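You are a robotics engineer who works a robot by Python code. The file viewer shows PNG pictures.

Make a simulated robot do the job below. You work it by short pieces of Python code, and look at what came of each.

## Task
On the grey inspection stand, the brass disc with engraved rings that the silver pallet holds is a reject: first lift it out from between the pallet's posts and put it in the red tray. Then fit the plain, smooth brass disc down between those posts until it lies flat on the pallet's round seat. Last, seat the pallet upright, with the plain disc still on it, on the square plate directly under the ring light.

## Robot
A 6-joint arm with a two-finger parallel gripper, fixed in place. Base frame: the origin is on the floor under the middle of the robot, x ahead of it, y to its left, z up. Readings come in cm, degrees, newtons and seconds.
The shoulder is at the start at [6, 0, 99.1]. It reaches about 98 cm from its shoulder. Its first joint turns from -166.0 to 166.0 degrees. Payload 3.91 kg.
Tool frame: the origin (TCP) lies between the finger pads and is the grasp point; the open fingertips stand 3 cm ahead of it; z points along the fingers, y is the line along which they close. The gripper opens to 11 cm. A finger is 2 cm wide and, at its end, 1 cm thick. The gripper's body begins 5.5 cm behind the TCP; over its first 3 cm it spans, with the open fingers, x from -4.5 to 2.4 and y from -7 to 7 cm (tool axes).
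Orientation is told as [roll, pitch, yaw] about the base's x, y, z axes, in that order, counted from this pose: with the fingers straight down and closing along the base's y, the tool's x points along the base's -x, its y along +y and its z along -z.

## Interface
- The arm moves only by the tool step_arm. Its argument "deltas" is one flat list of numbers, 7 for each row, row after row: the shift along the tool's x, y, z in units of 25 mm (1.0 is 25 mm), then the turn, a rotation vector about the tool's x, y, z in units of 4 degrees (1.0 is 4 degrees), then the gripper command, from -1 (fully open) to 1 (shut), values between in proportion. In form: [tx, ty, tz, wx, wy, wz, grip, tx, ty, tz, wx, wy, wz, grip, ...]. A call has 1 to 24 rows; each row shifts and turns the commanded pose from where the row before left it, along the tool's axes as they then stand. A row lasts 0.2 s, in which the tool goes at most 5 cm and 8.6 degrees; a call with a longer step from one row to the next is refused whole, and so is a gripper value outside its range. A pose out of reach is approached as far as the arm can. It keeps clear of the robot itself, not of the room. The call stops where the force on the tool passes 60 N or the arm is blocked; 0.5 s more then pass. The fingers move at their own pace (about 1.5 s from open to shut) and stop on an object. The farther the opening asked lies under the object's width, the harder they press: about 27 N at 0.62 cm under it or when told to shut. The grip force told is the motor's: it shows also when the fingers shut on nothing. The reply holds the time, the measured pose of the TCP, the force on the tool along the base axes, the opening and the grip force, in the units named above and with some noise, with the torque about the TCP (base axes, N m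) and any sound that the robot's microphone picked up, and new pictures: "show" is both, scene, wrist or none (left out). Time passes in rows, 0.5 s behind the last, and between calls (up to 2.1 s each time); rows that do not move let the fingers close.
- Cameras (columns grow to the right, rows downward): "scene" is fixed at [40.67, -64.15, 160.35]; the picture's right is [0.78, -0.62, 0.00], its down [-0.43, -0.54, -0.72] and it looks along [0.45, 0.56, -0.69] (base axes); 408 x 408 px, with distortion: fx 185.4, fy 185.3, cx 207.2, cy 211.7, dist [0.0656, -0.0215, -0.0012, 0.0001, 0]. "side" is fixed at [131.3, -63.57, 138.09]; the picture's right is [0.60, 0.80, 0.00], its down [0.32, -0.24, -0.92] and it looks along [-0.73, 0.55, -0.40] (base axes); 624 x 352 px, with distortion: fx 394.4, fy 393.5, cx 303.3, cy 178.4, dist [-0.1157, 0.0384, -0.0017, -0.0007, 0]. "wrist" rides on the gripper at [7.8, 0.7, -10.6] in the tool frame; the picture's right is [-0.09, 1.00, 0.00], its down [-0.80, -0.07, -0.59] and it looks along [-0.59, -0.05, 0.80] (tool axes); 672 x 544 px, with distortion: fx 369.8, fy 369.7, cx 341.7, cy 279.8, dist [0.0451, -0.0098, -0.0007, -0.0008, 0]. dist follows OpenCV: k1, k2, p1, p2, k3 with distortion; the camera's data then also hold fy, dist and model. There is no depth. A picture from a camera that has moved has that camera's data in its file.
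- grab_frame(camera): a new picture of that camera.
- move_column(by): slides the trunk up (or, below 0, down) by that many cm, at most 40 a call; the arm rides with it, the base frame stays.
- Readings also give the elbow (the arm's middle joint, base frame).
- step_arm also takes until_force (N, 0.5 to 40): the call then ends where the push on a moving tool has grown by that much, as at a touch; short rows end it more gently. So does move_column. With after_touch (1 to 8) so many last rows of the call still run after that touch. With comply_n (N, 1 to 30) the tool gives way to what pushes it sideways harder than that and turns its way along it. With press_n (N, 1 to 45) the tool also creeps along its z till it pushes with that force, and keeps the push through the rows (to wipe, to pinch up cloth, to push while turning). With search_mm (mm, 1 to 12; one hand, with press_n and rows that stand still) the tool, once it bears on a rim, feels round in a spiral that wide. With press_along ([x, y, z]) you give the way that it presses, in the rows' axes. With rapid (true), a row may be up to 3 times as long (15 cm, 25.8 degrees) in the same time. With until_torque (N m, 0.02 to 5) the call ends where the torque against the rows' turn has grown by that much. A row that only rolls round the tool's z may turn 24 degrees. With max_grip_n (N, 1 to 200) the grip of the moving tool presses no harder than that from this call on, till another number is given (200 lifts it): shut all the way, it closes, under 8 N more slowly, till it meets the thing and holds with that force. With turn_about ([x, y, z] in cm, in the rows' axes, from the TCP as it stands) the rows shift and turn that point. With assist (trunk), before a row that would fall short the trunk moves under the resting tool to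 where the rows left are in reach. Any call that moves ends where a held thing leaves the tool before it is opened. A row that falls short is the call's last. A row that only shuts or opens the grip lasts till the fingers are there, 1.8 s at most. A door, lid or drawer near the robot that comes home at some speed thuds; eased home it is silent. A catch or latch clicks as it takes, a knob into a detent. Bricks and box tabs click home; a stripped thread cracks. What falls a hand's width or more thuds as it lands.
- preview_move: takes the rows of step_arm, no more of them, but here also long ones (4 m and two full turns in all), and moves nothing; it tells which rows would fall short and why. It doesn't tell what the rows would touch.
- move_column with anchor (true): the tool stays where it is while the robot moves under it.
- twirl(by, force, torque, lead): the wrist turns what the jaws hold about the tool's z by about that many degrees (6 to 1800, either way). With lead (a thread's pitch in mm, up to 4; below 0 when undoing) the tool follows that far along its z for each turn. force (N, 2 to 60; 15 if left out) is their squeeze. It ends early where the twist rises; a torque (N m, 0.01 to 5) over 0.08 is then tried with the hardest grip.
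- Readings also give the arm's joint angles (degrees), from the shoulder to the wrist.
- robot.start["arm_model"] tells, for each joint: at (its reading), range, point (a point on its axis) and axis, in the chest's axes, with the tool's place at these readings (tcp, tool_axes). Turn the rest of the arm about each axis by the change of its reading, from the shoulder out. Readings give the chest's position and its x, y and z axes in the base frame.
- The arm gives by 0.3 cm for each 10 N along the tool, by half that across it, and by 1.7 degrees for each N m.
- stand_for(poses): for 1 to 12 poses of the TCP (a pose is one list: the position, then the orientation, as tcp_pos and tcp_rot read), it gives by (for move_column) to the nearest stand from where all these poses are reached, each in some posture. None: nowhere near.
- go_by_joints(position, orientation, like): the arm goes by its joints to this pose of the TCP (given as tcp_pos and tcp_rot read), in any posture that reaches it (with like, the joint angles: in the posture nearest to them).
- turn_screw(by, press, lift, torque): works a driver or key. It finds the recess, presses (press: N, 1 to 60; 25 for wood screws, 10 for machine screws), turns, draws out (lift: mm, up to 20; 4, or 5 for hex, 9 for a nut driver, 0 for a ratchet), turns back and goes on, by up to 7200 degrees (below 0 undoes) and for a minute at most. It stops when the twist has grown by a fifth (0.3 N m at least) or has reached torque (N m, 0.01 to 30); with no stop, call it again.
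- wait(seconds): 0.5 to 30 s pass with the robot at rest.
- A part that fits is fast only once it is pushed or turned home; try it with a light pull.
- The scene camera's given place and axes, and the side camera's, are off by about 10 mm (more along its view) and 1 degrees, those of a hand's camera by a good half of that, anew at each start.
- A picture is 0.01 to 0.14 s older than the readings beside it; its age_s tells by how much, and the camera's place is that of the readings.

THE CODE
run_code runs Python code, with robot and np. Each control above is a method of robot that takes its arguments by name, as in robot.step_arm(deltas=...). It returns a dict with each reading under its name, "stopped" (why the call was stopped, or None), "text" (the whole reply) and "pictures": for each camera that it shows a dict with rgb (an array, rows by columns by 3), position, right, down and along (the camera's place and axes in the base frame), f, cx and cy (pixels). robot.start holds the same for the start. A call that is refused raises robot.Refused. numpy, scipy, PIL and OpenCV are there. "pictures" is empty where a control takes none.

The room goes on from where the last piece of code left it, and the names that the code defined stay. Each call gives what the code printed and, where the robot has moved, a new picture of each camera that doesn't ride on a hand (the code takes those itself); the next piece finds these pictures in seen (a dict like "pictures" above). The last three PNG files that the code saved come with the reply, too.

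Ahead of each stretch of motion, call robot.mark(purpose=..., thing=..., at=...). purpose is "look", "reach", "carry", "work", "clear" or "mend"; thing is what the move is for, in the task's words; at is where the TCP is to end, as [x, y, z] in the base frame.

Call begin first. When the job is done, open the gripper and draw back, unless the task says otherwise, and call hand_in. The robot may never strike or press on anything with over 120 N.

Request:
begin()

```text
The code runs in /workdir/runs/start0.
time_s: 0.0
tcp_pos: [54.76, 14.42, 124.36]
tcp_rot: [0.0, 0.0, 0.0]
force: [0.8, 0.4, 0.3]
moment: [-0.05, 0.02, 0.01]
width: 10.99
grasp_force: 0.0
joint angles: [-16.5, 16.0, 0.0, 66.8, 0.0, 97.2, 16.5]
elbow: [19.86, 4.08, 136.5]
trunk travel left (down, up): [-41.6, 19.4]
chest position: [-0.0, -0.03, 99.08]
chest axes: [[1.0, 0.0004, -0.0001], [-0.0004, 1.0, 0.0], [0.0001, 0.0, 1.0]]
at 0 s; pictures: scene, side
```

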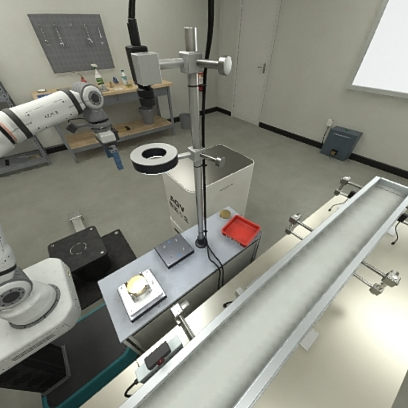

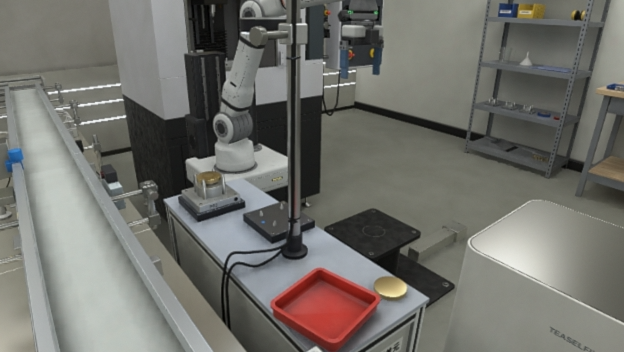

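```python
from PIL import Image
import cv2
print(robot.start.keys())
print(robot.start['arm_model'])
for k,v in robot.start['pictures'].items():
    print(k,{a:b for a,b in v.items() if a!='rgb'})
w=robot.grab_frame(camera='wrist')
print(w.keys(), w['text'])
W0=w['pictures']['wrist']
print({a:b for a,b in W0.items() if a!='rgb'})
Image.fromarray(W0['rgb']).save('w0.png')
S0=robot.start['pictures']['scene'];D0=robot.start['pictures']['side']
def crop(p,box,s,name):
    im=Image.fromarray(p['rgb']).crop(box)
    im.resize((im.width*s,im.height*s),Image.BICUBIC).save(name)
crop(S0,(90,180,280,340),6,'s0.png')
crop(D0,(150,140,440,352),4,'d0.png')
```

```text
dict_keys(['stopped', 'text', 'time_s', 'tcp_pos', 'tcp_rot', 'force', 'moment', 'width', 'grasp_force', 'joint angles', 'elbow', 'trunk travel left (down, up)', 'chest position', 'chest axes', 'pictures', 'arm_model'])
{'at': [-16.53, 15.97, 0.0, 66.83, 0.0, 97.2, 16.51], 'range': [[-164.0, 164.0], [-84.0, 118.0], [0.0, 0.0], [2.0, 147.0], [-164.0, 164.0], [-115.0, 115.0], [-172.0, 172.0]], 'point': [[5.99, 0.0, -15.98], [5.99, 0.0, 0.02], [9.15, 0.93, 11.55], [20.02, 4.16, 37.43], [30.82, 7.37, 42.67], [54.75, 14.47, 45.83], [54.75, 14.47, 38.83]], 'axis': [[0.0001, 0.0, -1.0], [-0.2845, 0.9587, 0.0], [0.0, 0.0, 0.0], [-0.2845, 0.9587, 0.0], [0.9511, 0.2822, 0.1255], [-0.2845, 0.9587, 0.0], [0.0002, 0.0, -1.0]], 'slides': [False, False, False, False, False, False, False], 'tcp': [54.76, 14.47, 25.33], 'tool_axes': [[-1.0, -0.0003, -0.0002], [-0.0003, 1.0, 0.0], [0.0002, 0.0, -1.0]]}
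scene {'position': array([ 40.67, -64.15, 160.35]), 'right': array([ 0.7832, -0.6218,  0.    ]), 'down': array([-0.4317, -0.5438, -0.7196]), 'along': array([ 0.4475,  0.5636, -0.6944]), 'f': 185.4, 'cx': 207.2, 'cy': 211.7, 'fy': 185.3, 'dist': array([ 0.0656, -0.0215, -0.0012,  0.0001,  0.    ]), 'model': 'radial', 'age_s': 0.117}
wrist {'position': array([ 47.06,  15.22, 134.88]), 'right': array([ 8.740e-02,  9.962e-01, -7.000e-04]), 'down': array([ 0.8012, -0.0699,  0.5944]), 'along': array([ 0.592 , -0.0525, -0.8042]), 'f': 369.8, 'cx': 341.7, 'cy': 279.8, 'fy': 369.7, 'dist': array([ 0.0451, -0.0098, -0.0007, -0.0008,  0.    ]), 'model': 'radial', 'age_s': 0.105}
side {'position': array([131.3 , -63.57, 138.09]), 'right': array([0.6025, 0.7981, 0.    ]), 'down': array([ 0.3212, -0.2425, -0.9155]), 'along': array([-0.7306,  0.5516, -0.4024]), 'f': 394.4, 'cx': 303.3, 'cy': 178.4, 'fy': 393.5, 'dist': array([-0.1157,  0.0384, -0.0017, -0.0007,  0.    ]), 'model': 'radial', 'age_s': 0.108}
dict_keys(['stopped', 'text', 'taken', 'pictures']) taken
{'position': array([ 47.06,  15.22, 134.88]), 'right': array([ 8.740e-02,  9.962e-01, -7.000e-04]), 'down': array([ 0.8012, -0.0699,  0.5944]), 'along': array([ 0.592 , -0.0525, -0.8042]), 'f': 369.8, 'cx': 341.7, 'cy': 279.8, 'fy': 369.7, 'dist': array([ 0.0451, -0.0098, -0.0007, -0.0008,  0.    ]), 'model': 'radial', 'age_s': 0.105}
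at 0 s; pictures: w0.png, s0.png, d0.png
```

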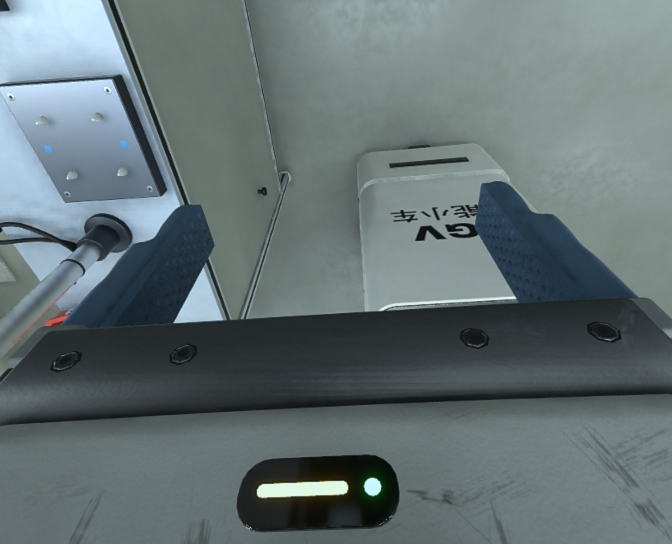

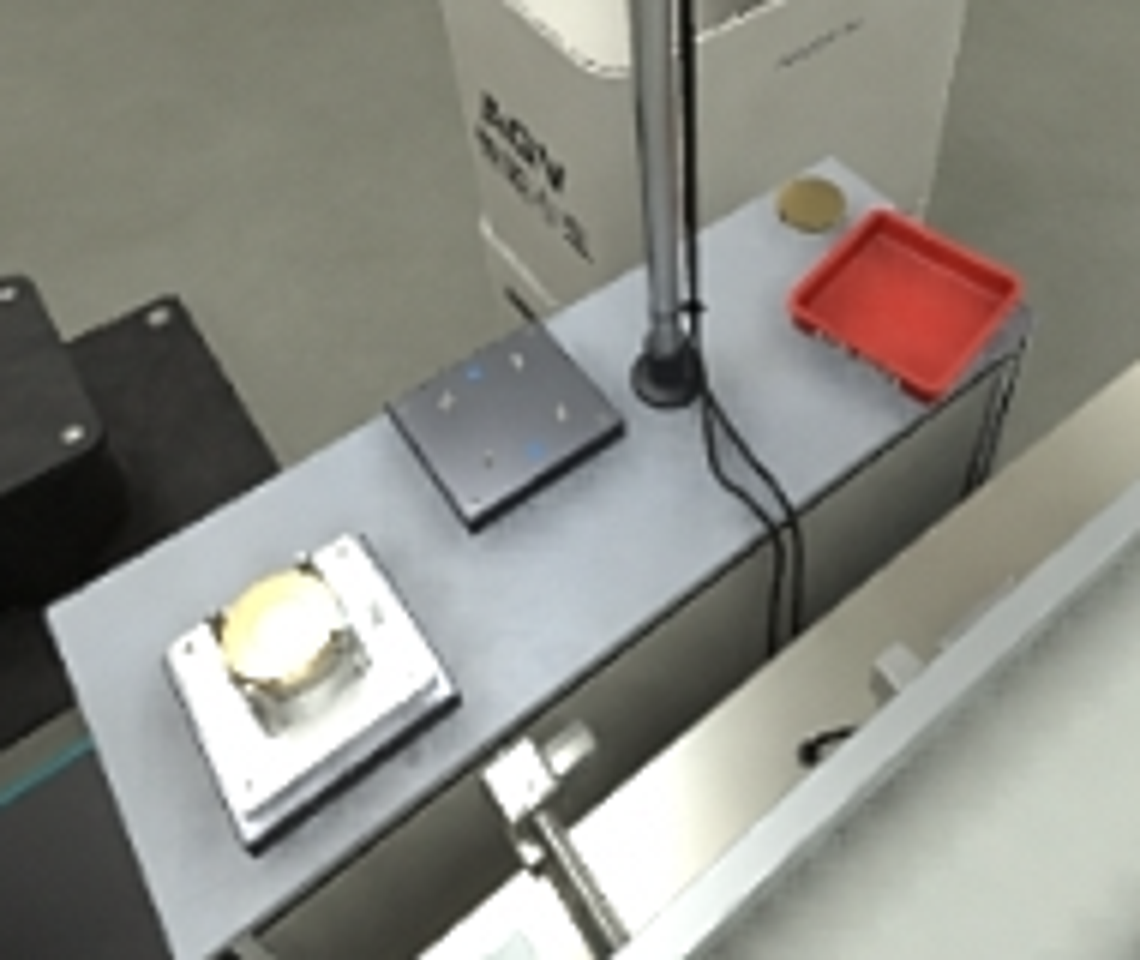

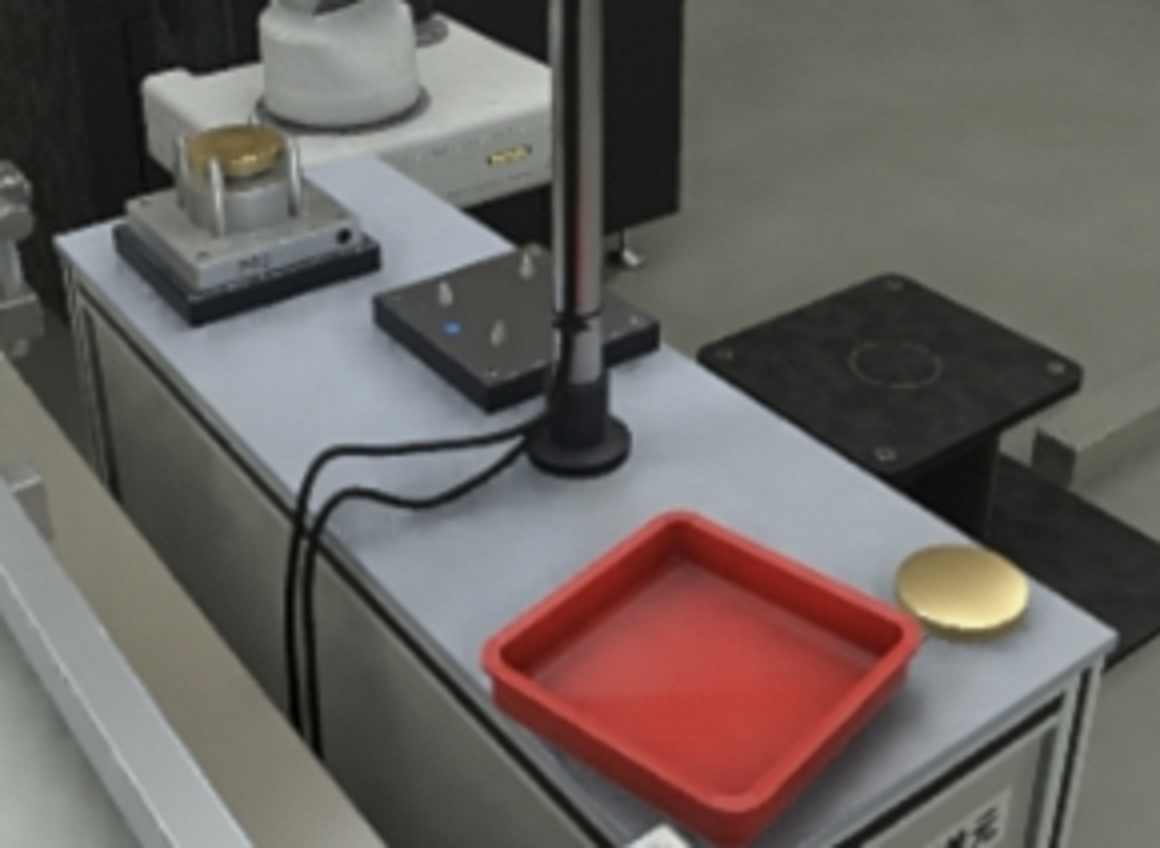

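```python
from scipy.spatial.transform import Rotation as Rot
from scipy.optimize import least_squares
def Kd(p): return np.array([[p['f'],0,p['cx']],[0,p['fy'],p['cy']],[0,0,1.]]),np.array(p['dist'],float)
def Rc(p):
    R=np.array([p['right'],p['down'],p['along']],float)
    u,s,vt=np.linalg.svd(R); return u@vt
def ray(p,uv):
    K,d=Kd(p); x=cv2.undistortPoints(np.array(uv,float).reshape(-1,1,2),K,d).reshape(2)
    r=Rc(p).T@np.array([x[0],x[1],1]); return r/np.linalg.norm(r)
def proj(p,X):
    K,d=Kd(p); X=np.atleast_2d(np.array(X,float)); Y=(X-p['position'])@Rc(p).T
    return cv2.projectPoints(Y,np.zeros(3),np.zeros(3),K,d)[0].reshape(-1,2)
def onz(p,uv,z):
    r=ray(p,uv); return p['position']+r*(z-p['position'][2])/r[2]
def tri(*obs):
    A=np.zeros((3,3));b=np.zeros(3)
    for p,uv in obs:
        r=ray(p,uv);M=np.eye(3)-np.outer(r,r);A+=M;b+=M@p['position']
    X=np.linalg.solve(A,b)
    return X.round(2),[round(float(np.linalg.norm(np.cross(X-p['position'],ray(p,uv)))),2) for p,uv in obs]
def avg(cam,n=8):
    ps=[robot.grab_frame(camera=cam)['pictures'][cam] for i in range(n)]
    p=dict(ps[-1]); p['rgb']=np.mean([q['rgb'].astype(float) for q in ps],0).round().astype(np.uint8)
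    for k in ['position','right','down','along']: p[k]=np.mean([q[k] for q in ps],0)
    return p
from PIL import ImageDraw
def crop(p,box,s,name,pts=None,gam=1,grid=True):
    rgb=p['rgb'] if gam==1 else (255*(p['rgb']/255.)**gam).astype(np.uint8)
    im=Image.fromarray(rgb).crop(box)
    im=im.resize((im.width*s,im.height*s),Image.BICUBIC)
    d=ImageDraw.Draw(im)
    st=10 if s>=5 else 20 if s>=3 else 50
    if grid:
        for x in range((box[0]//st+1)*st,box[2],st):
            X=(x-box[0]+.5)*s; d.line([(X,0),(X,8)],fill=(255,0,255)); d.text((X-8,10),str(x),fill=(255,0,255))
        for y in range((box[1]//st+1)*st,box[3],st):
            Y=(y-box[1]+.5)*s; d.line([(0,Y),(8,Y)],fill=(255,0,255)); d.text((10,Y-5),str(y),fill=(255,0,255))
    if pts is not None:
        for u,v in pts:
            X=(u-box[0]+.5)*s;Y=(v-box[1]+.5)*s; d.ellipse([X-1.5,Y-1.5,X+1.5,Y+1.5],fill=(0,255,0))
    im.save(name)
S0=avg('scene');D0=avg('side');W0=avg('wrist')
crop(D0,(170,160,330,270),8,'d0.png')
crop(S0,(105,220,215,330),10,'s0.png')
crop(W0,(0,60,200,280),5,'w0.png')
```

```text
at 0 s; pictures: d0.png, s0.png, w0.png
```

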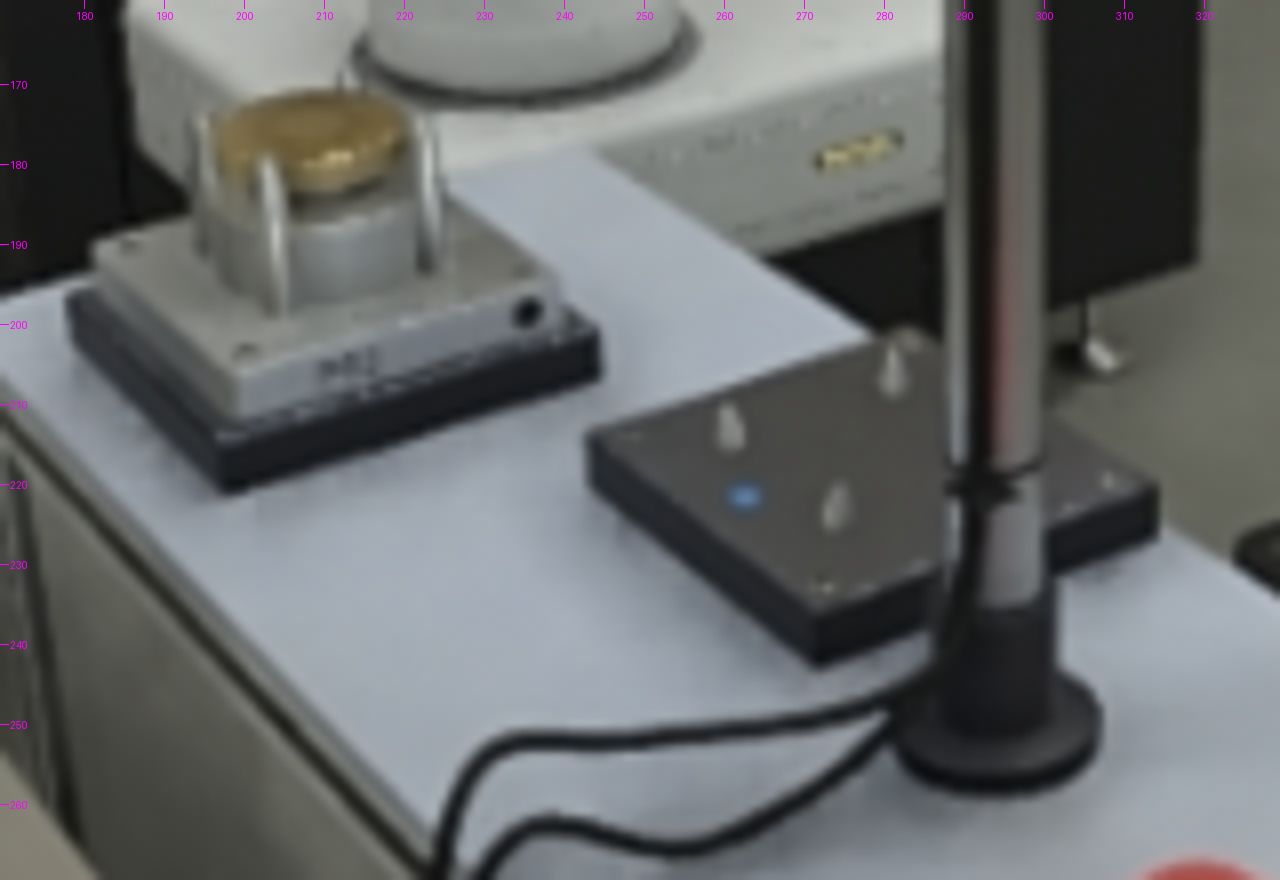

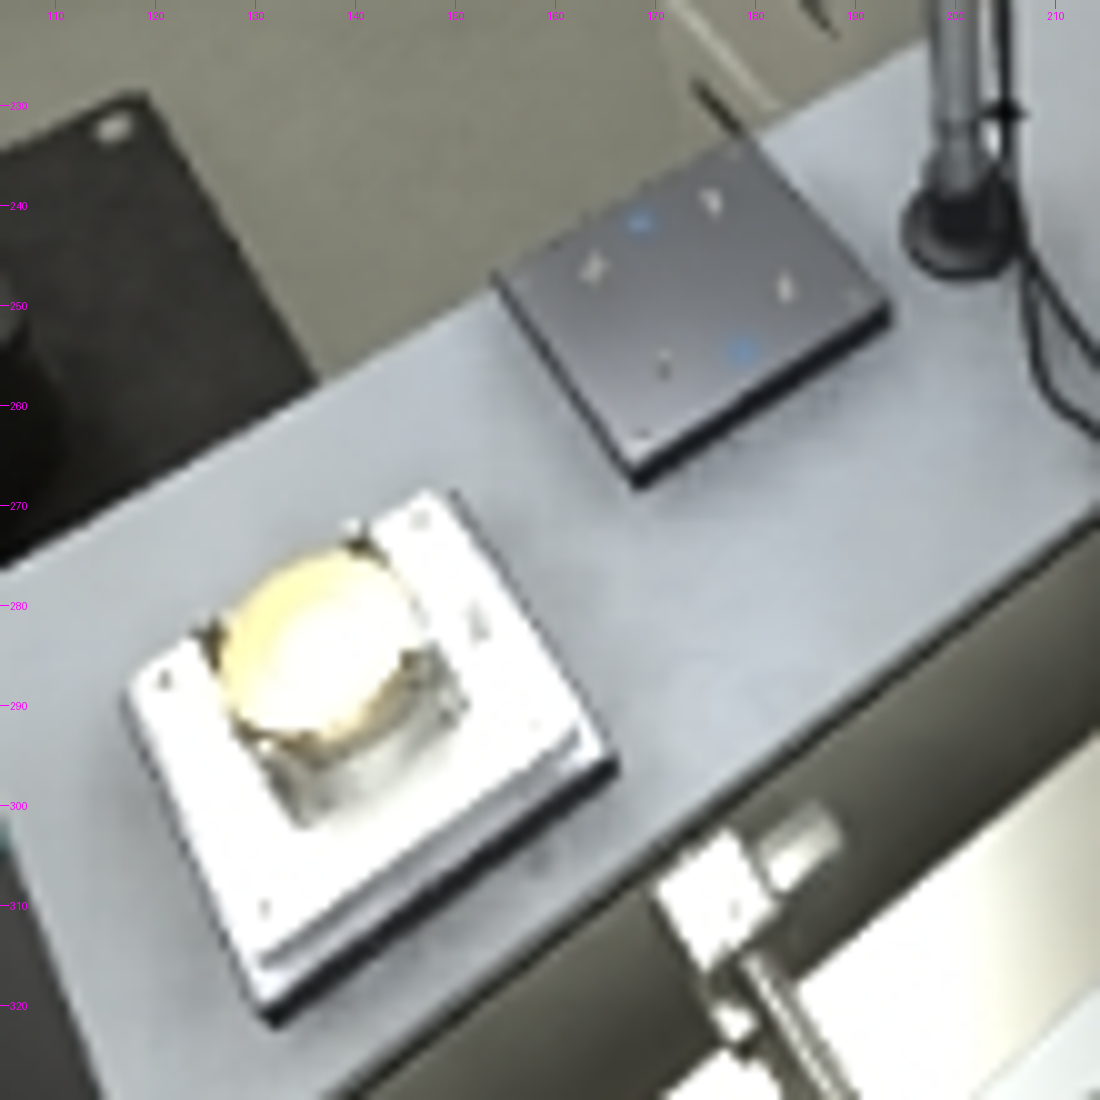

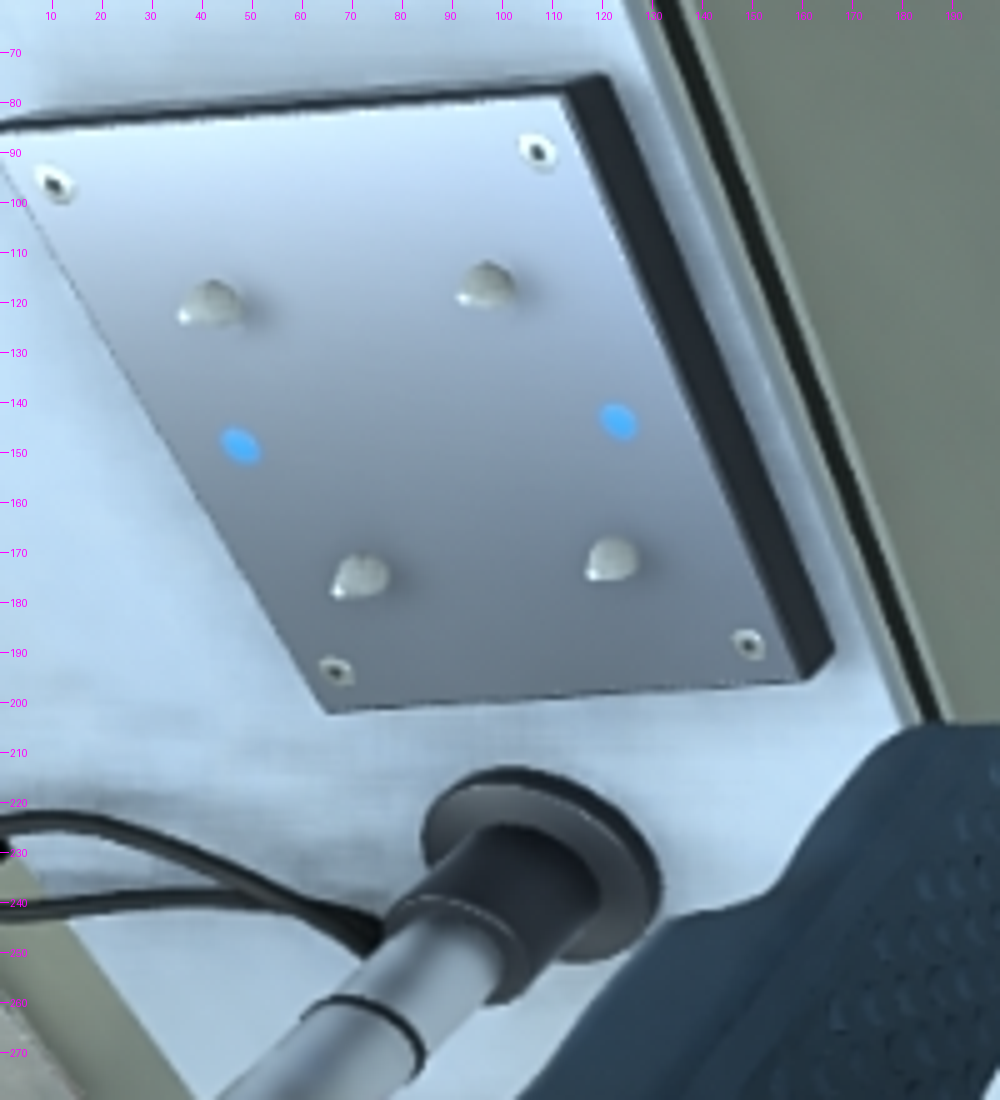

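```python
P={
'plate -x+y':[(W0,(112.5,78.5)),(S0,(153.3,246.7)),(D0,(283,200))],
'plate +x+y':[(W0,(160.5,195.5)),(S0,(179,232.7)),(D0,(314.3,220))],
'plate +x-y':[(W0,(65.3,202)),(S0,(193,249.5)),(D0,(271.5,236.5))],
'plate -x-y':[(S0,(167.7,266)),(D0,(242.7,214))],
'blue-y':[(W0,(47.6,148.5)),(S0,(178.7,254.6)),(D0,(262.6,221.5))],
'blue+y':[(W0,(123,143.8)),(S0,(168.5,241.7))],
'pal +x+y':[(S0,(147.3,268.3)),(D0,(239,193.3))],
'pal +x-y':[(S0,(162,292)),(D0,(199,206))],
'pal -x-y':[(S0,(130,315.3)),(D0,(181,190.5))],
'src +x-y':[(S0,(166,295)),(D0,(197.3,214.7))],
'src -x-y':[(S0,(131,320)),(D0,(177.7,196.5))],
'rej':[(S0,(136.3,283.5)),(D0,(208.5,176))],
'plain':[(S0,(224.7,213.3)),(D0,(390,285.5))],
'stand -x+y':[(S0,(97.3,281)),(D0,(242.5,177.7))],
'stand +x+y':[(S0,(228,205.5)),(D0,(429,298))],
'tray a':[(S0,(221.5,229.5)),(D0,(319.5,267.5))],
'tray b':[(S0,(236.5,214.5)),(D0,(380,297))],
'tray c':[(S0,(260,226.5)),(D0,(334,342))],
'tray d':[(S0,(245,245))  ,(D0,(271,304))],
'pole':[(S0,(200.7,242)),(D0,(294,249))],
}
for k,v in P.items(): print(k,*tri(*v))
crop(S0,(90,0,250,200),6,'s0.png')
crop(D0,(220,0,400,120),6,'d0.png')
crop(D0,(260,255,440,352),7,'d1.png')
```

```text
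plate -x+y [52.01 -9.98 89.76] [0.43, 0.64, 0.51]
plate +x+y [ 65.45 -10.09  89.63] [0.54, 0.69, 0.29]
plate +x-y [ 65.31 -22.47  89.58] [0.42, 0.63, 0.38]
plate -x-y [ 52.7  -22.98  90.23] [0.41, 0.41]
blue-y [ 58.68 -20.76  89.81] [0.53, 0.7, 0.36]
blue+y [ 58.81 -11.6   89.85] [0.55, 0.55]
pal +x+y [ 45.58 -20.03  92.39] [0.37, 0.37]
pal +x-y [ 45.7  -31.68  92.12] [0.21, 0.21]
pal -x-y [ 33.95 -31.85  92.05] [0.28, 0.28]
src +x-y [ 46.46 -32.68  90.28] [0.21, 0.21]
src -x-y [ 33.51 -32.76  90.38] [0.4, 0.4]
rej [ 39.85 -25.83  96.89] [0.28, 0.28]
plain [ 93.22 -13.54  88.99] [0.28, 0.28]
stand -x+y [28.35 -9.82 88.16] [0.24, 0.24]
stand +x+y [99.65 -9.43 88.09] [0.4, 0.4]
tray a [ 82.71 -22.6   91.27] [0.33, 0.33]
tray b [ 95.93 -19.55  91.11] [0.25, 0.25]
tray c [ 98.9  -32.86  91.21] [0.34, 0.34]
tray d [ 85.34 -35.67  90.71] [0.27, 0.27]
pole [ 71.4  -20.68  88.74] [0.28, 0.28]
at 0 s; pictures: s0.png, d0.png, d1.png
```

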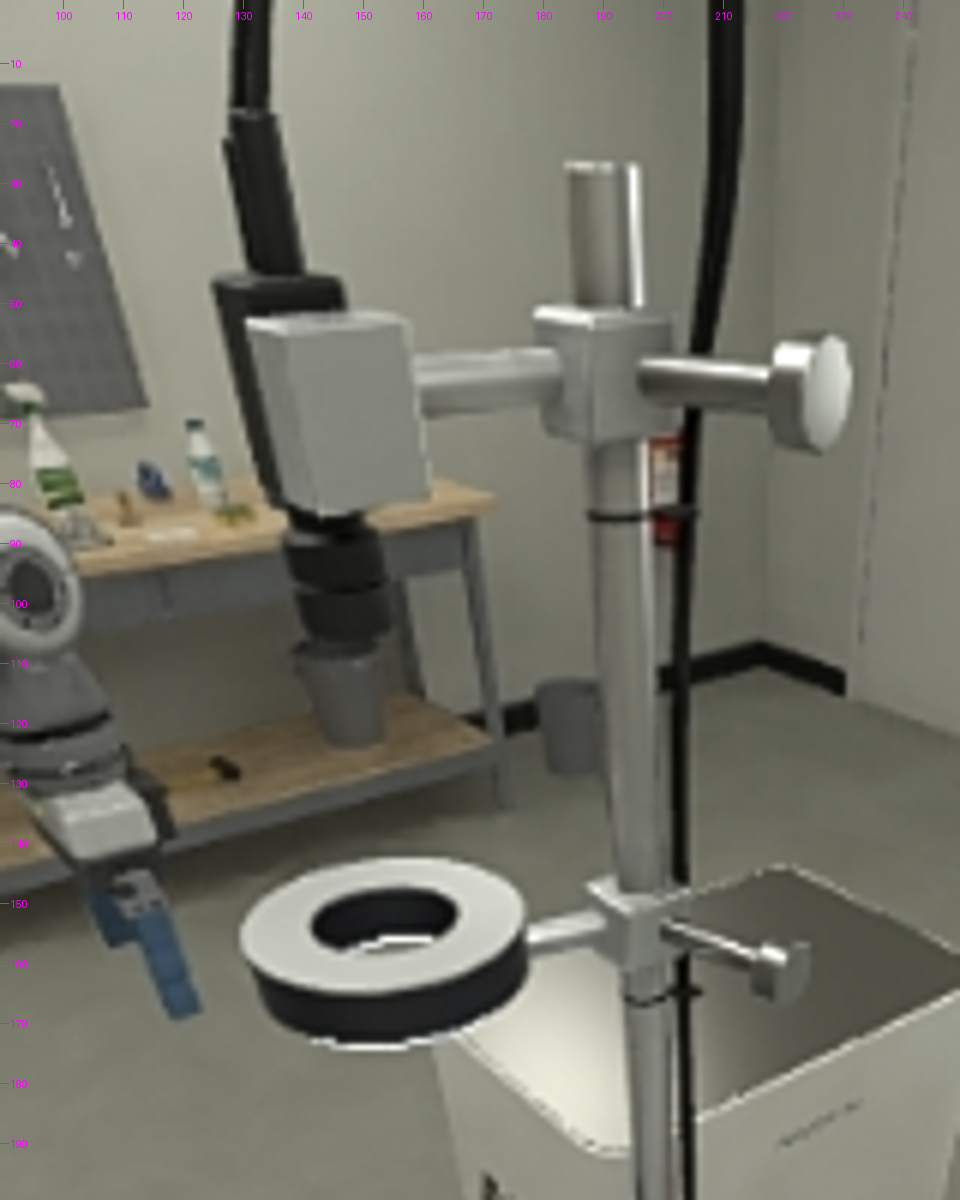

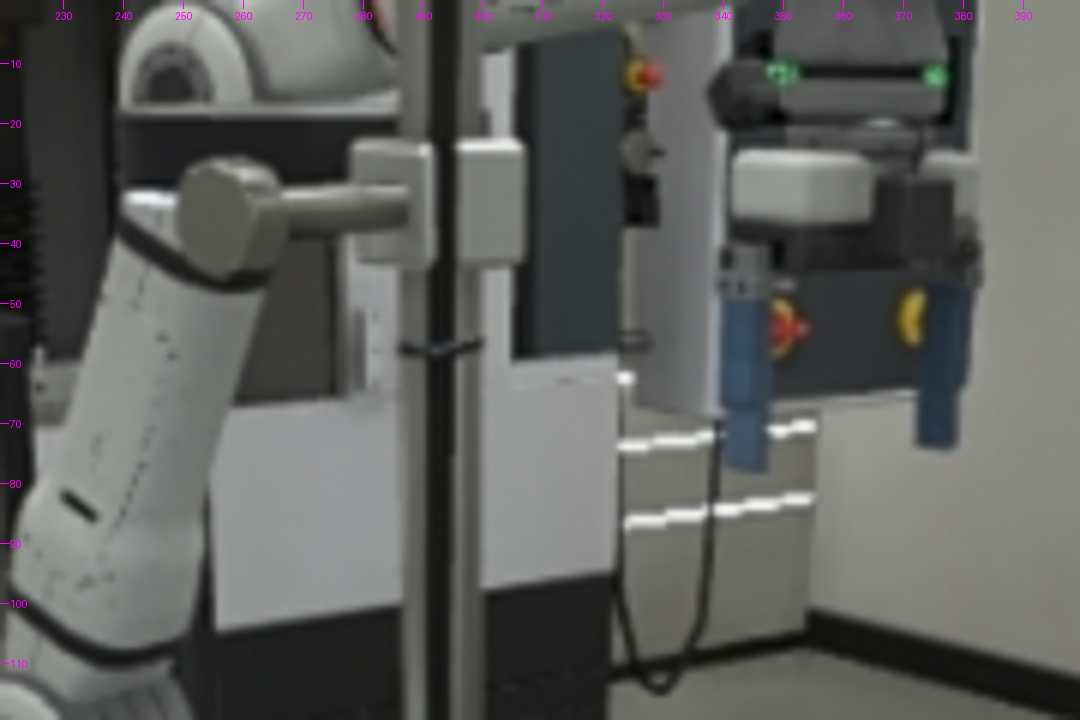

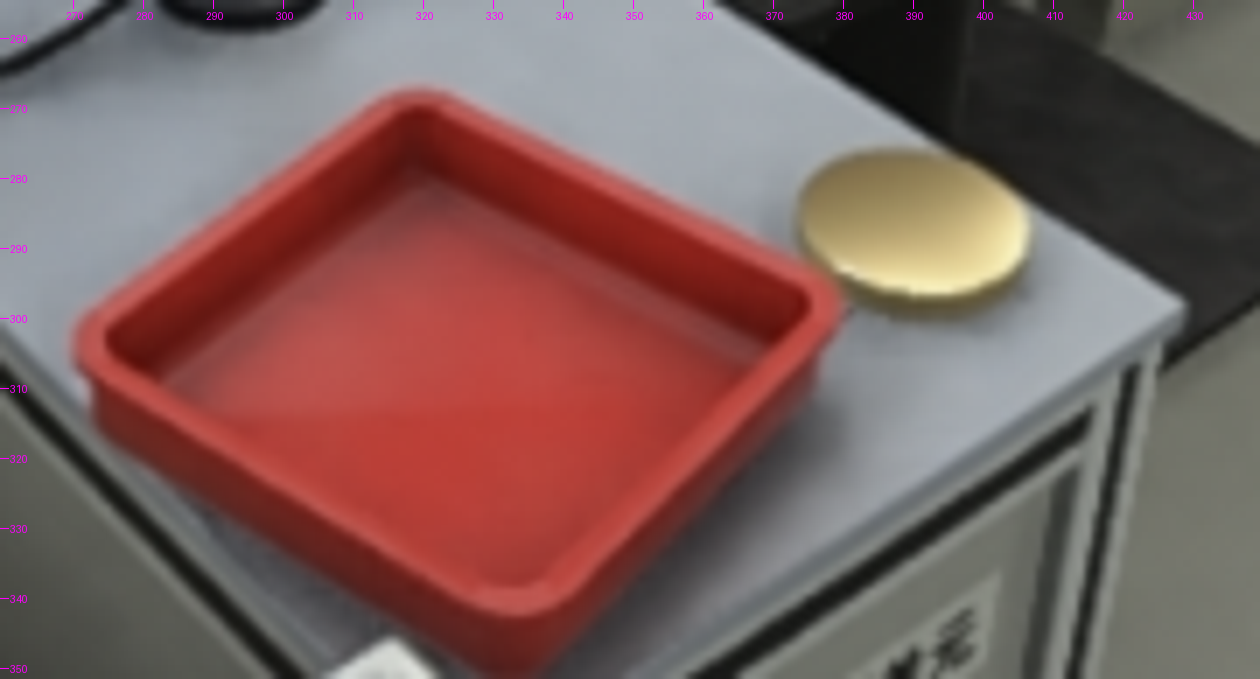

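```python
print('ring clamp',tri((S0,(195,154)),(D0,(292.5,33))))
print('ring knob',tri((S0,(219.5,161)),(D0,(257,35.5))))
for z in (127,128,129,130,131):
    a,b,c=onz(S0,(153.5,152.5),z),onz(S0,(129.5,155),z),onz(S0,(177,151),z)
    print(z,a.round(1),np.linalg.norm(b-c).round(1),proj(D0,a).round(1))
print('conv knob',tri((S0,(186,304.5)),(D0,(150,190))))
print('fingertips', proj(D0,[[54.76,14.42-6,121.36],[54.76,14.42+6,121.36]]),proj(S0,[[54.76,14.42-6,121.36],[54.76,14.42+6,121.36]]))
AM=robot.start['arm_model']
q0=np.array(AM['at']);PT=np.array(AM['point']);AX=np.array(AM['axis']);RG=np.array(AM['range'])
chest=np.array(robot.start['chest position'])
R0=np.diag([-1.,1,-1])
def fk(q,ch=None):
    ch=chest if ch is None else ch
    R=np.eye(3);t=np.zeros(3);pts=[]
    for i in range(7):
        pts.append(R@PT[i]+t+ch)
        if i==2: continue
        Ri=Rot.from_rotvec(AX[i]/np.linalg.norm(AX[i])*np.radians(q[i]-q0[i])).as_matrix()
        t=t+R@(PT[i]-Ri@PT[i]);R=R@Ri
    return R@np.array(AM['tcp'])+t+ch,R@R0,np.array(pts)
J=[0,1,3,4,5,6]
def ik(p,R,qi,ch=None):
    def f(x):
        q=np.zeros(7);q[J]=x;a,b,_=fk(q,ch)
        return np.r_[a-p,20*Rot.from_matrix(b@R.T).as_rotvec()]
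    s=least_squares(f,np.clip(np.array(qi)[J],RG[J,0]+.01,RG[J,1]-.01),bounds=(RG[J,0],RG[J,1]))
    q=np.zeros(7);q[J]=s.x;return q,np.linalg.norm(s.fun)
def Rlean(az,lean):
    # fingers point toward azimuth az, camera on top
    a,l=np.radians([az,lean]);h=np.array([np.cos(a),np.sin(a),0]);u=np.array([0,0,1.])
    z=h*np.sin(l)-u*np.cos(l);x=h*np.cos(l)+u*np.sin(l);return np.c_[x,np.cross(z,x),z]
def rpy(R): return Rot.from_matrix(R@R0.T).as_euler('xyz',degrees=True)
def Rof(r): return Rot.from_euler('xyz',r,degrees=True).as_matrix()@R0
POLE=np.array([71.3,-20.6])
def segd(a,b,c):
    t=np.clip((c-a)@(b-a)/((b-a)@(b-a)+1e-9),0,1);return np.linalg.norm(a+t*(b-a)-c)
np.set_printoptions(suppress=True,precision=2,linewidth=160)
def tcp_for(c,zlow,az,lean):
    # lowest finger corner over c at height zlow
    R=Rlean(az,lean);return np.array([c[0],c[1],zlow])-R@np.array([-1,0,3.]),R
for lean in (35,40,45):
  print('lean',lean)
  for nm,c,z,azs in [('pal',(39.85,-25.8),96,[-90]),('tray',(88.5,-26.3),88.5,[-45,-55,-60,-65]),('plain',(93.2,-13.5),88.2,[-15,-25,-35]),('tgt',(58.7,-16.3),93,[-90])]:
    for az in azs:
        p,R=tcp_for(c,z,az,lean);q,e=ik(p,R,[10,50,0,60,-40,60,-120]);pts=fk(q)[2]
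        print(nm,az,p,q.round(0),round(e,2),'W',pts[5],'E',pts[3],'pole',segd(pts[3][:2],pts[5][:2],POLE).round(1),segd(pts[5][:2],p[:2],POLE).round(1))
crop(S0,(0,60,140,200),7,'s0.png')
```

```text
ring clamp (array([ 70.71, -20.34, 133.78]), [0.18, 0.18])
ring knob (array([ 73.04, -28.97, 134.06]), [0.11, 0.11])
127 [ 66.3   1.  127. ] 17.5 [[358.5  61.2]]
128 [ 65.6  -0.9 128. ] 16.9 [[350.   56.8]]
129 [ 64.8  -2.9 129. ] 16.4 [[341.2  52.4]]
130 [ 64.   -4.8 130. ] 15.9 [[332.3  47.9]]
131 [ 63.2  -6.8 131. ] 15.4 [[323.3  43.4]]
conv knob (array([ 48.87, -43.75, 101.17]), [0.16, 0.16])
fingertips [[346.59704386  76.47565376]
 [378.07376298  72.5841076 ]] [[120.72112494 167.29272296]
 [110.15616569 155.55804113]]
lean 35
pal -90 [ 39.85 -24.9   99.03] [ 21.   5.   0. 129. -50.  44. -75.] 0.0 W [ 39.85 -13.15 115.83] E [ 12.48  -2.55 138.66] pole 32.3 31.4
tray -45 [ 87.86 -25.66  91.53] [  13.   68.    0.   32.  -23.   52. -139.] 0.0 W [ 79.56 -17.36 108.33] E [ 43.43  -8.85 110.68] pole 5.1 8.9
tray -55 [ 87.98 -25.56  91.53] [  12.   78.    0.   11.  -25.   66. -132.] 0.08 W [ 81.14 -15.92 108.3 ] E [ 45.01  -8.29 103.88] pole 6.6 10.9
tray -60 [ 88.05 -25.52  91.53] [  11.   78.    0.   11.  -28.   67. -126.] 0.64 W [ 81.3  -15.23 108.11] E [ 45.1   -7.93 103.78] pole 7.2 11.4
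tray -65 [ 88.12 -25.48  91.53] [  11.   78.    0.   11.  -30.   68. -121.] 1.25 W [ 81.45 -14.62 107.93] E [ 45.17  -7.61 103.68] pole 7.8 11.8
plain -15 [ 92.33 -13.27  91.23] [   8.   68.    0.   31.   -6.   46. -170.] 0.0 W [ 80.98 -10.23 108.03] E [ 44.2   -5.23 110.34] pole 11.6 14.2
plain -25 [ 92.38 -13.12  91.23] [   6.   71.    0.   26.  -14.   50. -155.] 0.0 W [ 81.74  -8.15 108.03] E [ 44.76  -4.19 108.73] pole 13.5 16.2
plain -35 [ 92.46 -12.98  91.23] [   5.   78.    0.   11.  -19.   61. -145.] 0.19 W [ 82.59  -6.24 107.95] E [ 45.77  -3.26 103.7 ] pole 15.2 18.3
tgt -90 [ 58.7  -15.4   96.03] [  4.  27.   0. 102. -43.  57. -68.] 0.0 W [ 58.7   -3.65 112.83] E [ 27.52  -1.51 132.98] pole 21.1 13.6
lean 40
pal -90 [ 39.85 -24.64  98.94] [ 19.   5.   0. 131. -58.  46. -66.] 0.0 W [ 39.85 -11.47 114.65] E [ 12.9   -2.37 138.6 ] pole 32.7 31.4
tray -45 [ 87.68 -25.48  91.44] [  13.   64.    0.   42.  -30.   43. -131.] 0.0 W [ 78.37 -16.17 107.15] E [ 42.6   -8.2  113.48] pole 5.9 8.3
tray -55 [ 87.83 -25.35  91.44] [  11.   69.    0.   32.  -34.   54. -122.] 0.0 W [ 80.28 -14.56 107.15] E [ 43.9   -7.45 110.12] pole 7.6 10.8
tray -60 [ 87.92 -25.29  91.44] [  10.   74.    0.   22.  -34.   61. -120.] 0.0 W [ 81.34 -13.89 107.15] E [ 44.76  -7.17 106.82] pole 8.4 12.0
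tray -65 [ 88.01 -25.25  91.44] [  10.   79.    0.   11.  -35.   68. -118.] 0.47 W [ 81.8  -13.26 107.  ] E [ 45.35  -6.9  103.2 ] pole 9.0 12.7
plain -15 [ 92.08 -13.2   91.14] [   8.   63.    0.   43.   -8.   34. -167.] 0.0 W [ 79.36  -9.79 106.85] E [ 43.11  -4.97 113.63] pole 11.8 13.5
plain -25 [ 92.15 -13.01  91.14] [   6.   65.    0.   40.  -20.   39. -149.] 0.0 W [ 80.21  -7.44 106.85] E [ 43.65  -3.8  112.57] pole 14.0 15.9
plain -35 [ 92.25 -12.83  91.14] [   4.   69.    0.   32.  -27.   47. -136.] 0.0 W [ 81.46  -5.28 106.85] E [ 44.51  -2.71 110.17] pole 16.0 18.4
tgt -90 [ 58.7  -15.14  95.94] [  2.  28.   0. 102. -48.  59. -63.] 0.0 W [ 58.7   -1.97 111.65] E [ 28.04  -0.85 132.67] pole 22.5 13.7
lean 45
pal -90 [ 39.85 -24.39  98.83] [ 16.   6.   0. 133. -65.  49. -58.] 0.0 W [ 39.85  -9.9  113.33] E [ 13.56  -2.24 138.49] pole 33.2 31.4
tray -45 [ 87.5  -25.3   91.33] [  12.   61.    0.   49.  -40.   37. -121.] 0.0 W [ 77.26 -15.06 105.83] E [ 42.03  -7.63 115.14] pole 6.7 8.1
tray -55 [ 87.69 -25.14  91.33] [  10.   65.    0.   40.  -42.   47. -113.] 0.0 W [ 79.38 -13.27 105.83] E [ 43.33  -6.77 112.27] pole 8.6 10.8
tray -60 [ 87.79 -25.08  91.33] [  10.   69.    0.   34.  -43.   54. -111.] 0.0 W [ 80.55 -12.53 105.83] E [ 44.11  -6.42 110.04] pole 9.5 12.0
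tray -65 [ 87.9  -25.02  91.33] [   9.   74.    0.   22.  -42.   62. -111.] 0.0 W [ 81.78 -11.89 105.83] E [ 45.04  -6.14 106.26] pole 10.2 13.2
plain -15 [ 91.83 -13.13  91.03] [   7.   60.    0.   51.  -13.   24. -163.] 0.0 W [ 77.84  -9.38 105.53] E [ 42.33  -4.77 115.56] pole 12.0 13.0
plain -25 [ 91.92 -12.9   91.03] [   5.   62.    0.   48.  -29.   30. -140.] 0.0 W [ 78.79  -6.78 105.53] E [ 42.88  -3.46 114.62] pole 14.5 15.7
plain -35 [ 92.04 -12.69  91.03] [   3.   65.    0.   42.  -36.   39. -126.] 0.0 W [ 80.18  -4.38 105.53] E [ 43.74  -2.25 112.66] pole 16.7 18.4
tgt -90 [ 58.7  -14.89  95.83] [  0.  29.   0. 103. -54.  62. -58.] 0.0 W [ 58.7   -0.4  110.33] E [ 28.66  -0.19 132.26] pole 23.8 13.8
at 0 s; pictures: s0.png
```

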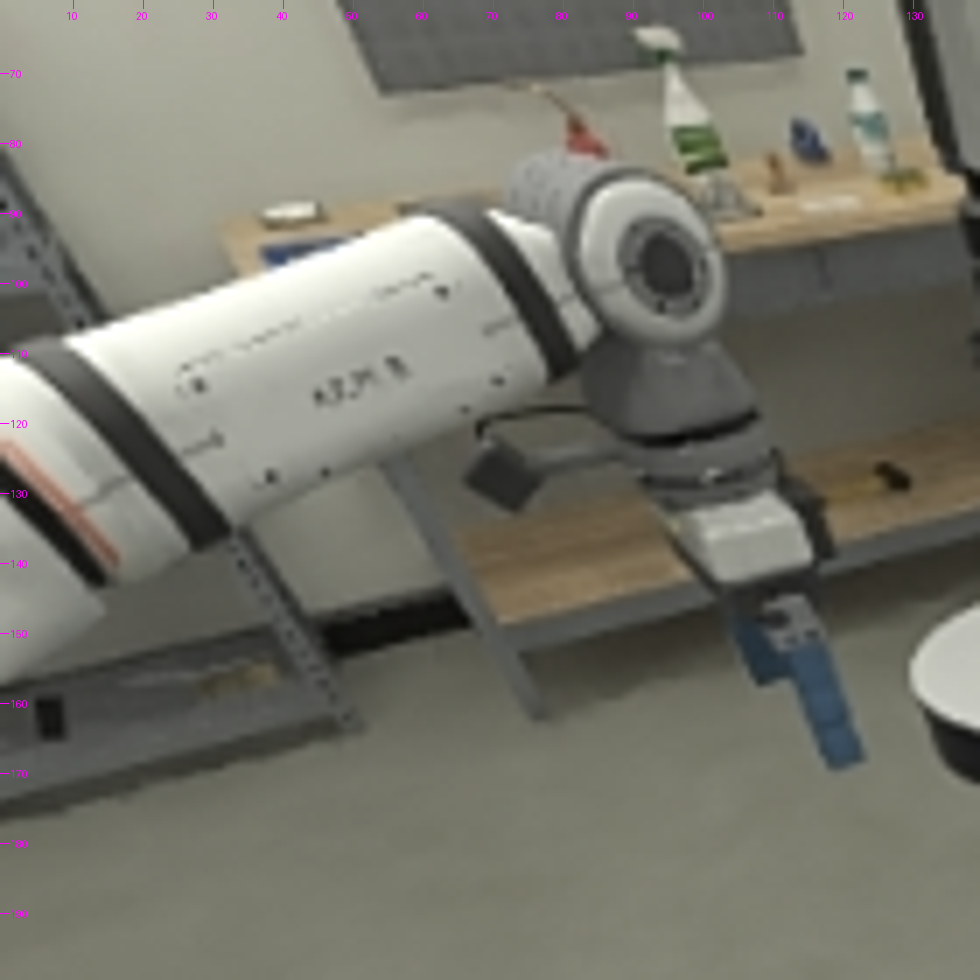

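```python
from scipy.interpolate import CubicSpline, PchipInterpolator
from scipy.spatial.transform import Slerp, RotationSpline
LEAN=44
st={'p':np.array(robot.start['tcp_pos'],float),'R':Rof(robot.start['tcp_rot']),'w':11.,'q':q0.copy()}
def gcmd(w): return float(np.clip(1-2*w/11,-1,1))
def bez(pts,t):
    pts=[np.array(p,float) for p in pts]
    while len(pts)>1: pts=[a*(1-t)+b*t for a,b in zip(pts,pts[1:])]
    return pts[0]
def ease(n,a=.3):
    t=(np.arange(n*20)+.5)/(n*20);v=np.minimum(1,np.minimum(t,1-t)/a);s=np.cumsum(v);return (s/s[-1])[19::20]
def path(ctrl,R,n):
    ts=np.linspace(0,1,200);c=np.array([bez([st['p']]+list(ctrl),t) for t in ts])
    L=np.r_[0,np.cumsum(np.linalg.norm(np.diff(c,axis=0),axis=1))]+ts*1e-9
    sl=Slerp([0,1],Rot.from_matrix([st['R'],R]))
    return [(bez([st['p']]+list(ctrl),np.interp(s*L[-1],L,ts)),sl(min(s,1)).as_matrix()) for s in ease(n)]
def rows(poses,w=None):
    p,R=st['p'],st['R'];out=[]
    ws=[st['w'] if w is None else w]*len(poses) if not hasattr(w,'__len__') else w
    for (a,B),ww in zip(poses,ws):
        out+=list(R.T@(a-p)/2.5)+list(Rot.from_matrix(R.T@B).as_rotvec(degrees=True)/4)+[gcmd(ww)];p,R=a,B
    return [float(x) for x in out],ws[-1]
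RING=np.array([58.7,-16.3,134.5])
def check(poses,every=2,pv=True):
    q=st['q'];pp,RR=st['p'],st['R']
    for i,(p,R) in enumerate(poses):
        qn,e=ik(p,R,q);pts=fk(qn)[2]
        if i%every==0 or i==len(poses)-1:
            print(i,p,qn[J].round(0),'e%.2f'%e,'dq%.0f'%abs(qn-q).max(),'d%.1f r%.1f'%(np.linalg.norm(p-pp),np.degrees(Rot.from_matrix(RR.T@R).magnitude())),
              'pole %.1f %.1f'%(segd(pts[3][:2],pts[5][:2],POLE),min(segd((p+R@np.array([x,-7,z]))[:2],(p+R@np.array([x,7,z]))[:2],POLE) for x,z in[(-4.5,-8.5),(2.4,-5.5),(0,3),(0,-13)])),
              'ring %.1f'%min(segd(pts[1],pts[3],RING),segd(pts[4],pts[5],RING),segd(pts[5],p,RING)))
        q=qn;pp,RR=p,R
    if pv: print(robot.preview_move(deltas=rows(poses)[0])['text'])
def go(poses,w=None,**k):
    d,wl=rows(poses,w);r=robot.step_arm(deltas=d,**k)
    st['w']=wl;st['q']=np.array(r['joint angles']);st['r']=r
    if r['stopped']: st['p']=np.array(r['tcp_pos'],float);st['R']=Rof(r['tcp_rot'])
    else: st['p'],st['R']=np.array(poses[-1][0]),poses[-1][1]
    print(r['text']);print('aim',poses[-1][0],rpy(poses[-1][1]));return r
W0['tp']=np.array(robot.start['tcp_pos']);W0['tR']=Rof(robot.start['tcp_rot']);W0['w']=10.99
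def snap(n=6):
    p=avg('wrist',n);p['tp']=np.array(st['r']['tcp_pos']);p['tR']=Rof(st['r']['tcp_rot']);p['w']=st['r']['width'];return p
pg,Rg=tcp_for((39.85,-25.6),96,-90,LEAN)
ps=path([[44,-2,121],[39.85,-22,116],pg+[0,0,9]],Rg,22)
check(ps)
```

```text
0 [ 54.64  14.23 124.32] [-16.  16.  67.  -0.  97.  16.] e0.00 dq1 d0.2 r0.5 pole 38.6 30.4 ring 30.8
2 [ 53.68  12.72 124.01] [-15.  14.  70.  -1.  98.  12.] e0.00 dq3 d1.1 r2.4 pole 38.0 29.6 ring 29.7
4 [ 51.86   9.64 123.35] [-13.  12.  74.  -4.  99.   3.] e0.00 dq5 d2.0 r4.3 pole 36.7 28.1 ring 27.5
6 [ 49.38   4.93 122.28] [-10.   8.  81.  -8.  99. -11.] e0.00 dq7 d2.9 r6.2 pole 34.9 26.2 ring 24.4
8 [ 46.95  -0.39 120.95] [ -7.   5.  88. -14.  97. -26.] e0.00 dq7 d3.0 r6.4 pole 33.4 24.5 ring 21.6
10 [ 44.81  -5.78 119.4 ] [ -2.   2.  95. -21.  94. -40.] e0.00 dq7 d3.0 r6.4 pole 32.3 23.3 ring 19.6
12 [ 42.96 -11.18 117.55] [  2.  -1. 103. -28.  87. -53.] e0.00 dq7 d3.0 r6.4 pole 31.7 22.8 ring 18.6
14 [ 41.42 -16.49 115.21] [  7.  -3. 110. -36.  78. -65.] e0.00 dq6 d3.0 r6.4 pole 31.6 23.0 ring 18.7
16 [ 40.36 -20.96 112.35] [ 13.  -4. 117. -43.  68. -73.] e0.00 dq5 d2.5 r5.3 pole 32.2 23.8 ring 19.9
18 [ 39.93 -23.39 109.71] [ 15.  -3. 122. -49.  61. -76.] e0.00 dq3 d1.6 r3.4 pole 32.8 24.4 ring 21.7
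20 [ 39.85 -24.17 108.07] [ 16.  -3. 125. -52.  57. -76.] e0.00 dq1 d0.7 r1.4 pole 33.1 24.5 ring 23.0
21 [ 39.85 -24.24 107.85] [ 16.  -3. 125. -53.  57. -76.] e0.00 dq0 d0.2 r0.5 pole 33.2 24.5 ring 23.2
every row is in reach
at 0 s; pictures: scene, side
```

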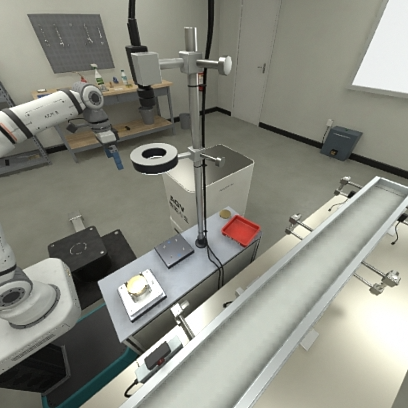

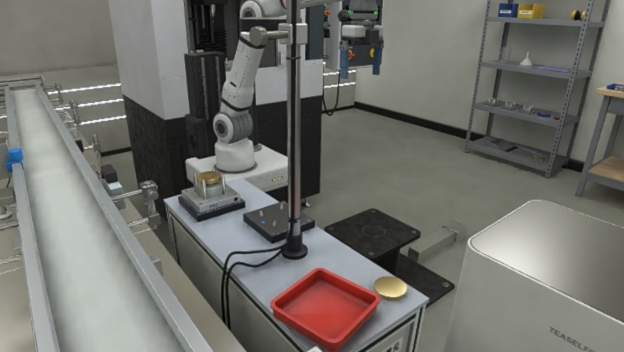

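```python
ps=path([[44,0,121],[39.85,-13,114],pg+[0,5.5,8]],Rg,22)
check(ps,every=7,pv=False)
robot.mark(purpose='reach',thing='brass disc with engraved rings',at=[float(x) for x in pg])
r=go(ps,w=list(np.linspace(11,9,22)))
W1=snap()
crop(W1,(0,0,672,400),2,'w1.png')
```

```text
0 [ 54.64  14.26 124.32] [-16.  16.  67.  -0.  97.  16.] e0.00 dq1 d0.2 r0.5 pole 38.7 30.4 ring 30.9
7 [ 48.01   4.17 121.29] [-11.   7.  85. -11.  98. -16.] e0.00 dq7 d2.7 r6.4 pole 35.7 26.9 ring 24.7
14 [ 41.14 -11.41 113.4 ] [ -0.  -3. 113. -35.  80. -58.] e0.00 dq5 d2.7 r6.4 pole 34.7 24.5 ring 22.4
21 [ 39.85 -18.74 106.85] [  8.  -3. 128. -52.  61. -69.] e0.00 dq0 d0.2 r0.5 pole 35.3 24.5 ring 25.7
time_s: 5.0
tcp_pos: [39.8, -18.77, 106.76]
tcp_rot: [-0.1, 43.9, 89.8]
force: [0.2, 0.3, -0.4]
moment: [-0.01, 0.01, -0.01]
width: 8.95
grasp_force: 0.2
joint angles: [7.6, -3.4, 0.0, 127.4, -51.4, 61.4, -69.3]
elbow: [7.32, -0.37, 139.48]
joints allow a turn about the tool's z of: [240.0, -100.0]
trunk travel left (down, up): [-41.6, 19.4]
chest position: [-0.01, -0.02, 99.08]
chest axes: [[1.0, 0.0003, 0.0], [-0.0003, 1.0, -0.0001], [0.0, 0.0001, 1.0]]
aim [ 39.85 -18.74 106.85] [ 0. 44. 90.]
at 5 s; pictures: scene, side, w1.png
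```

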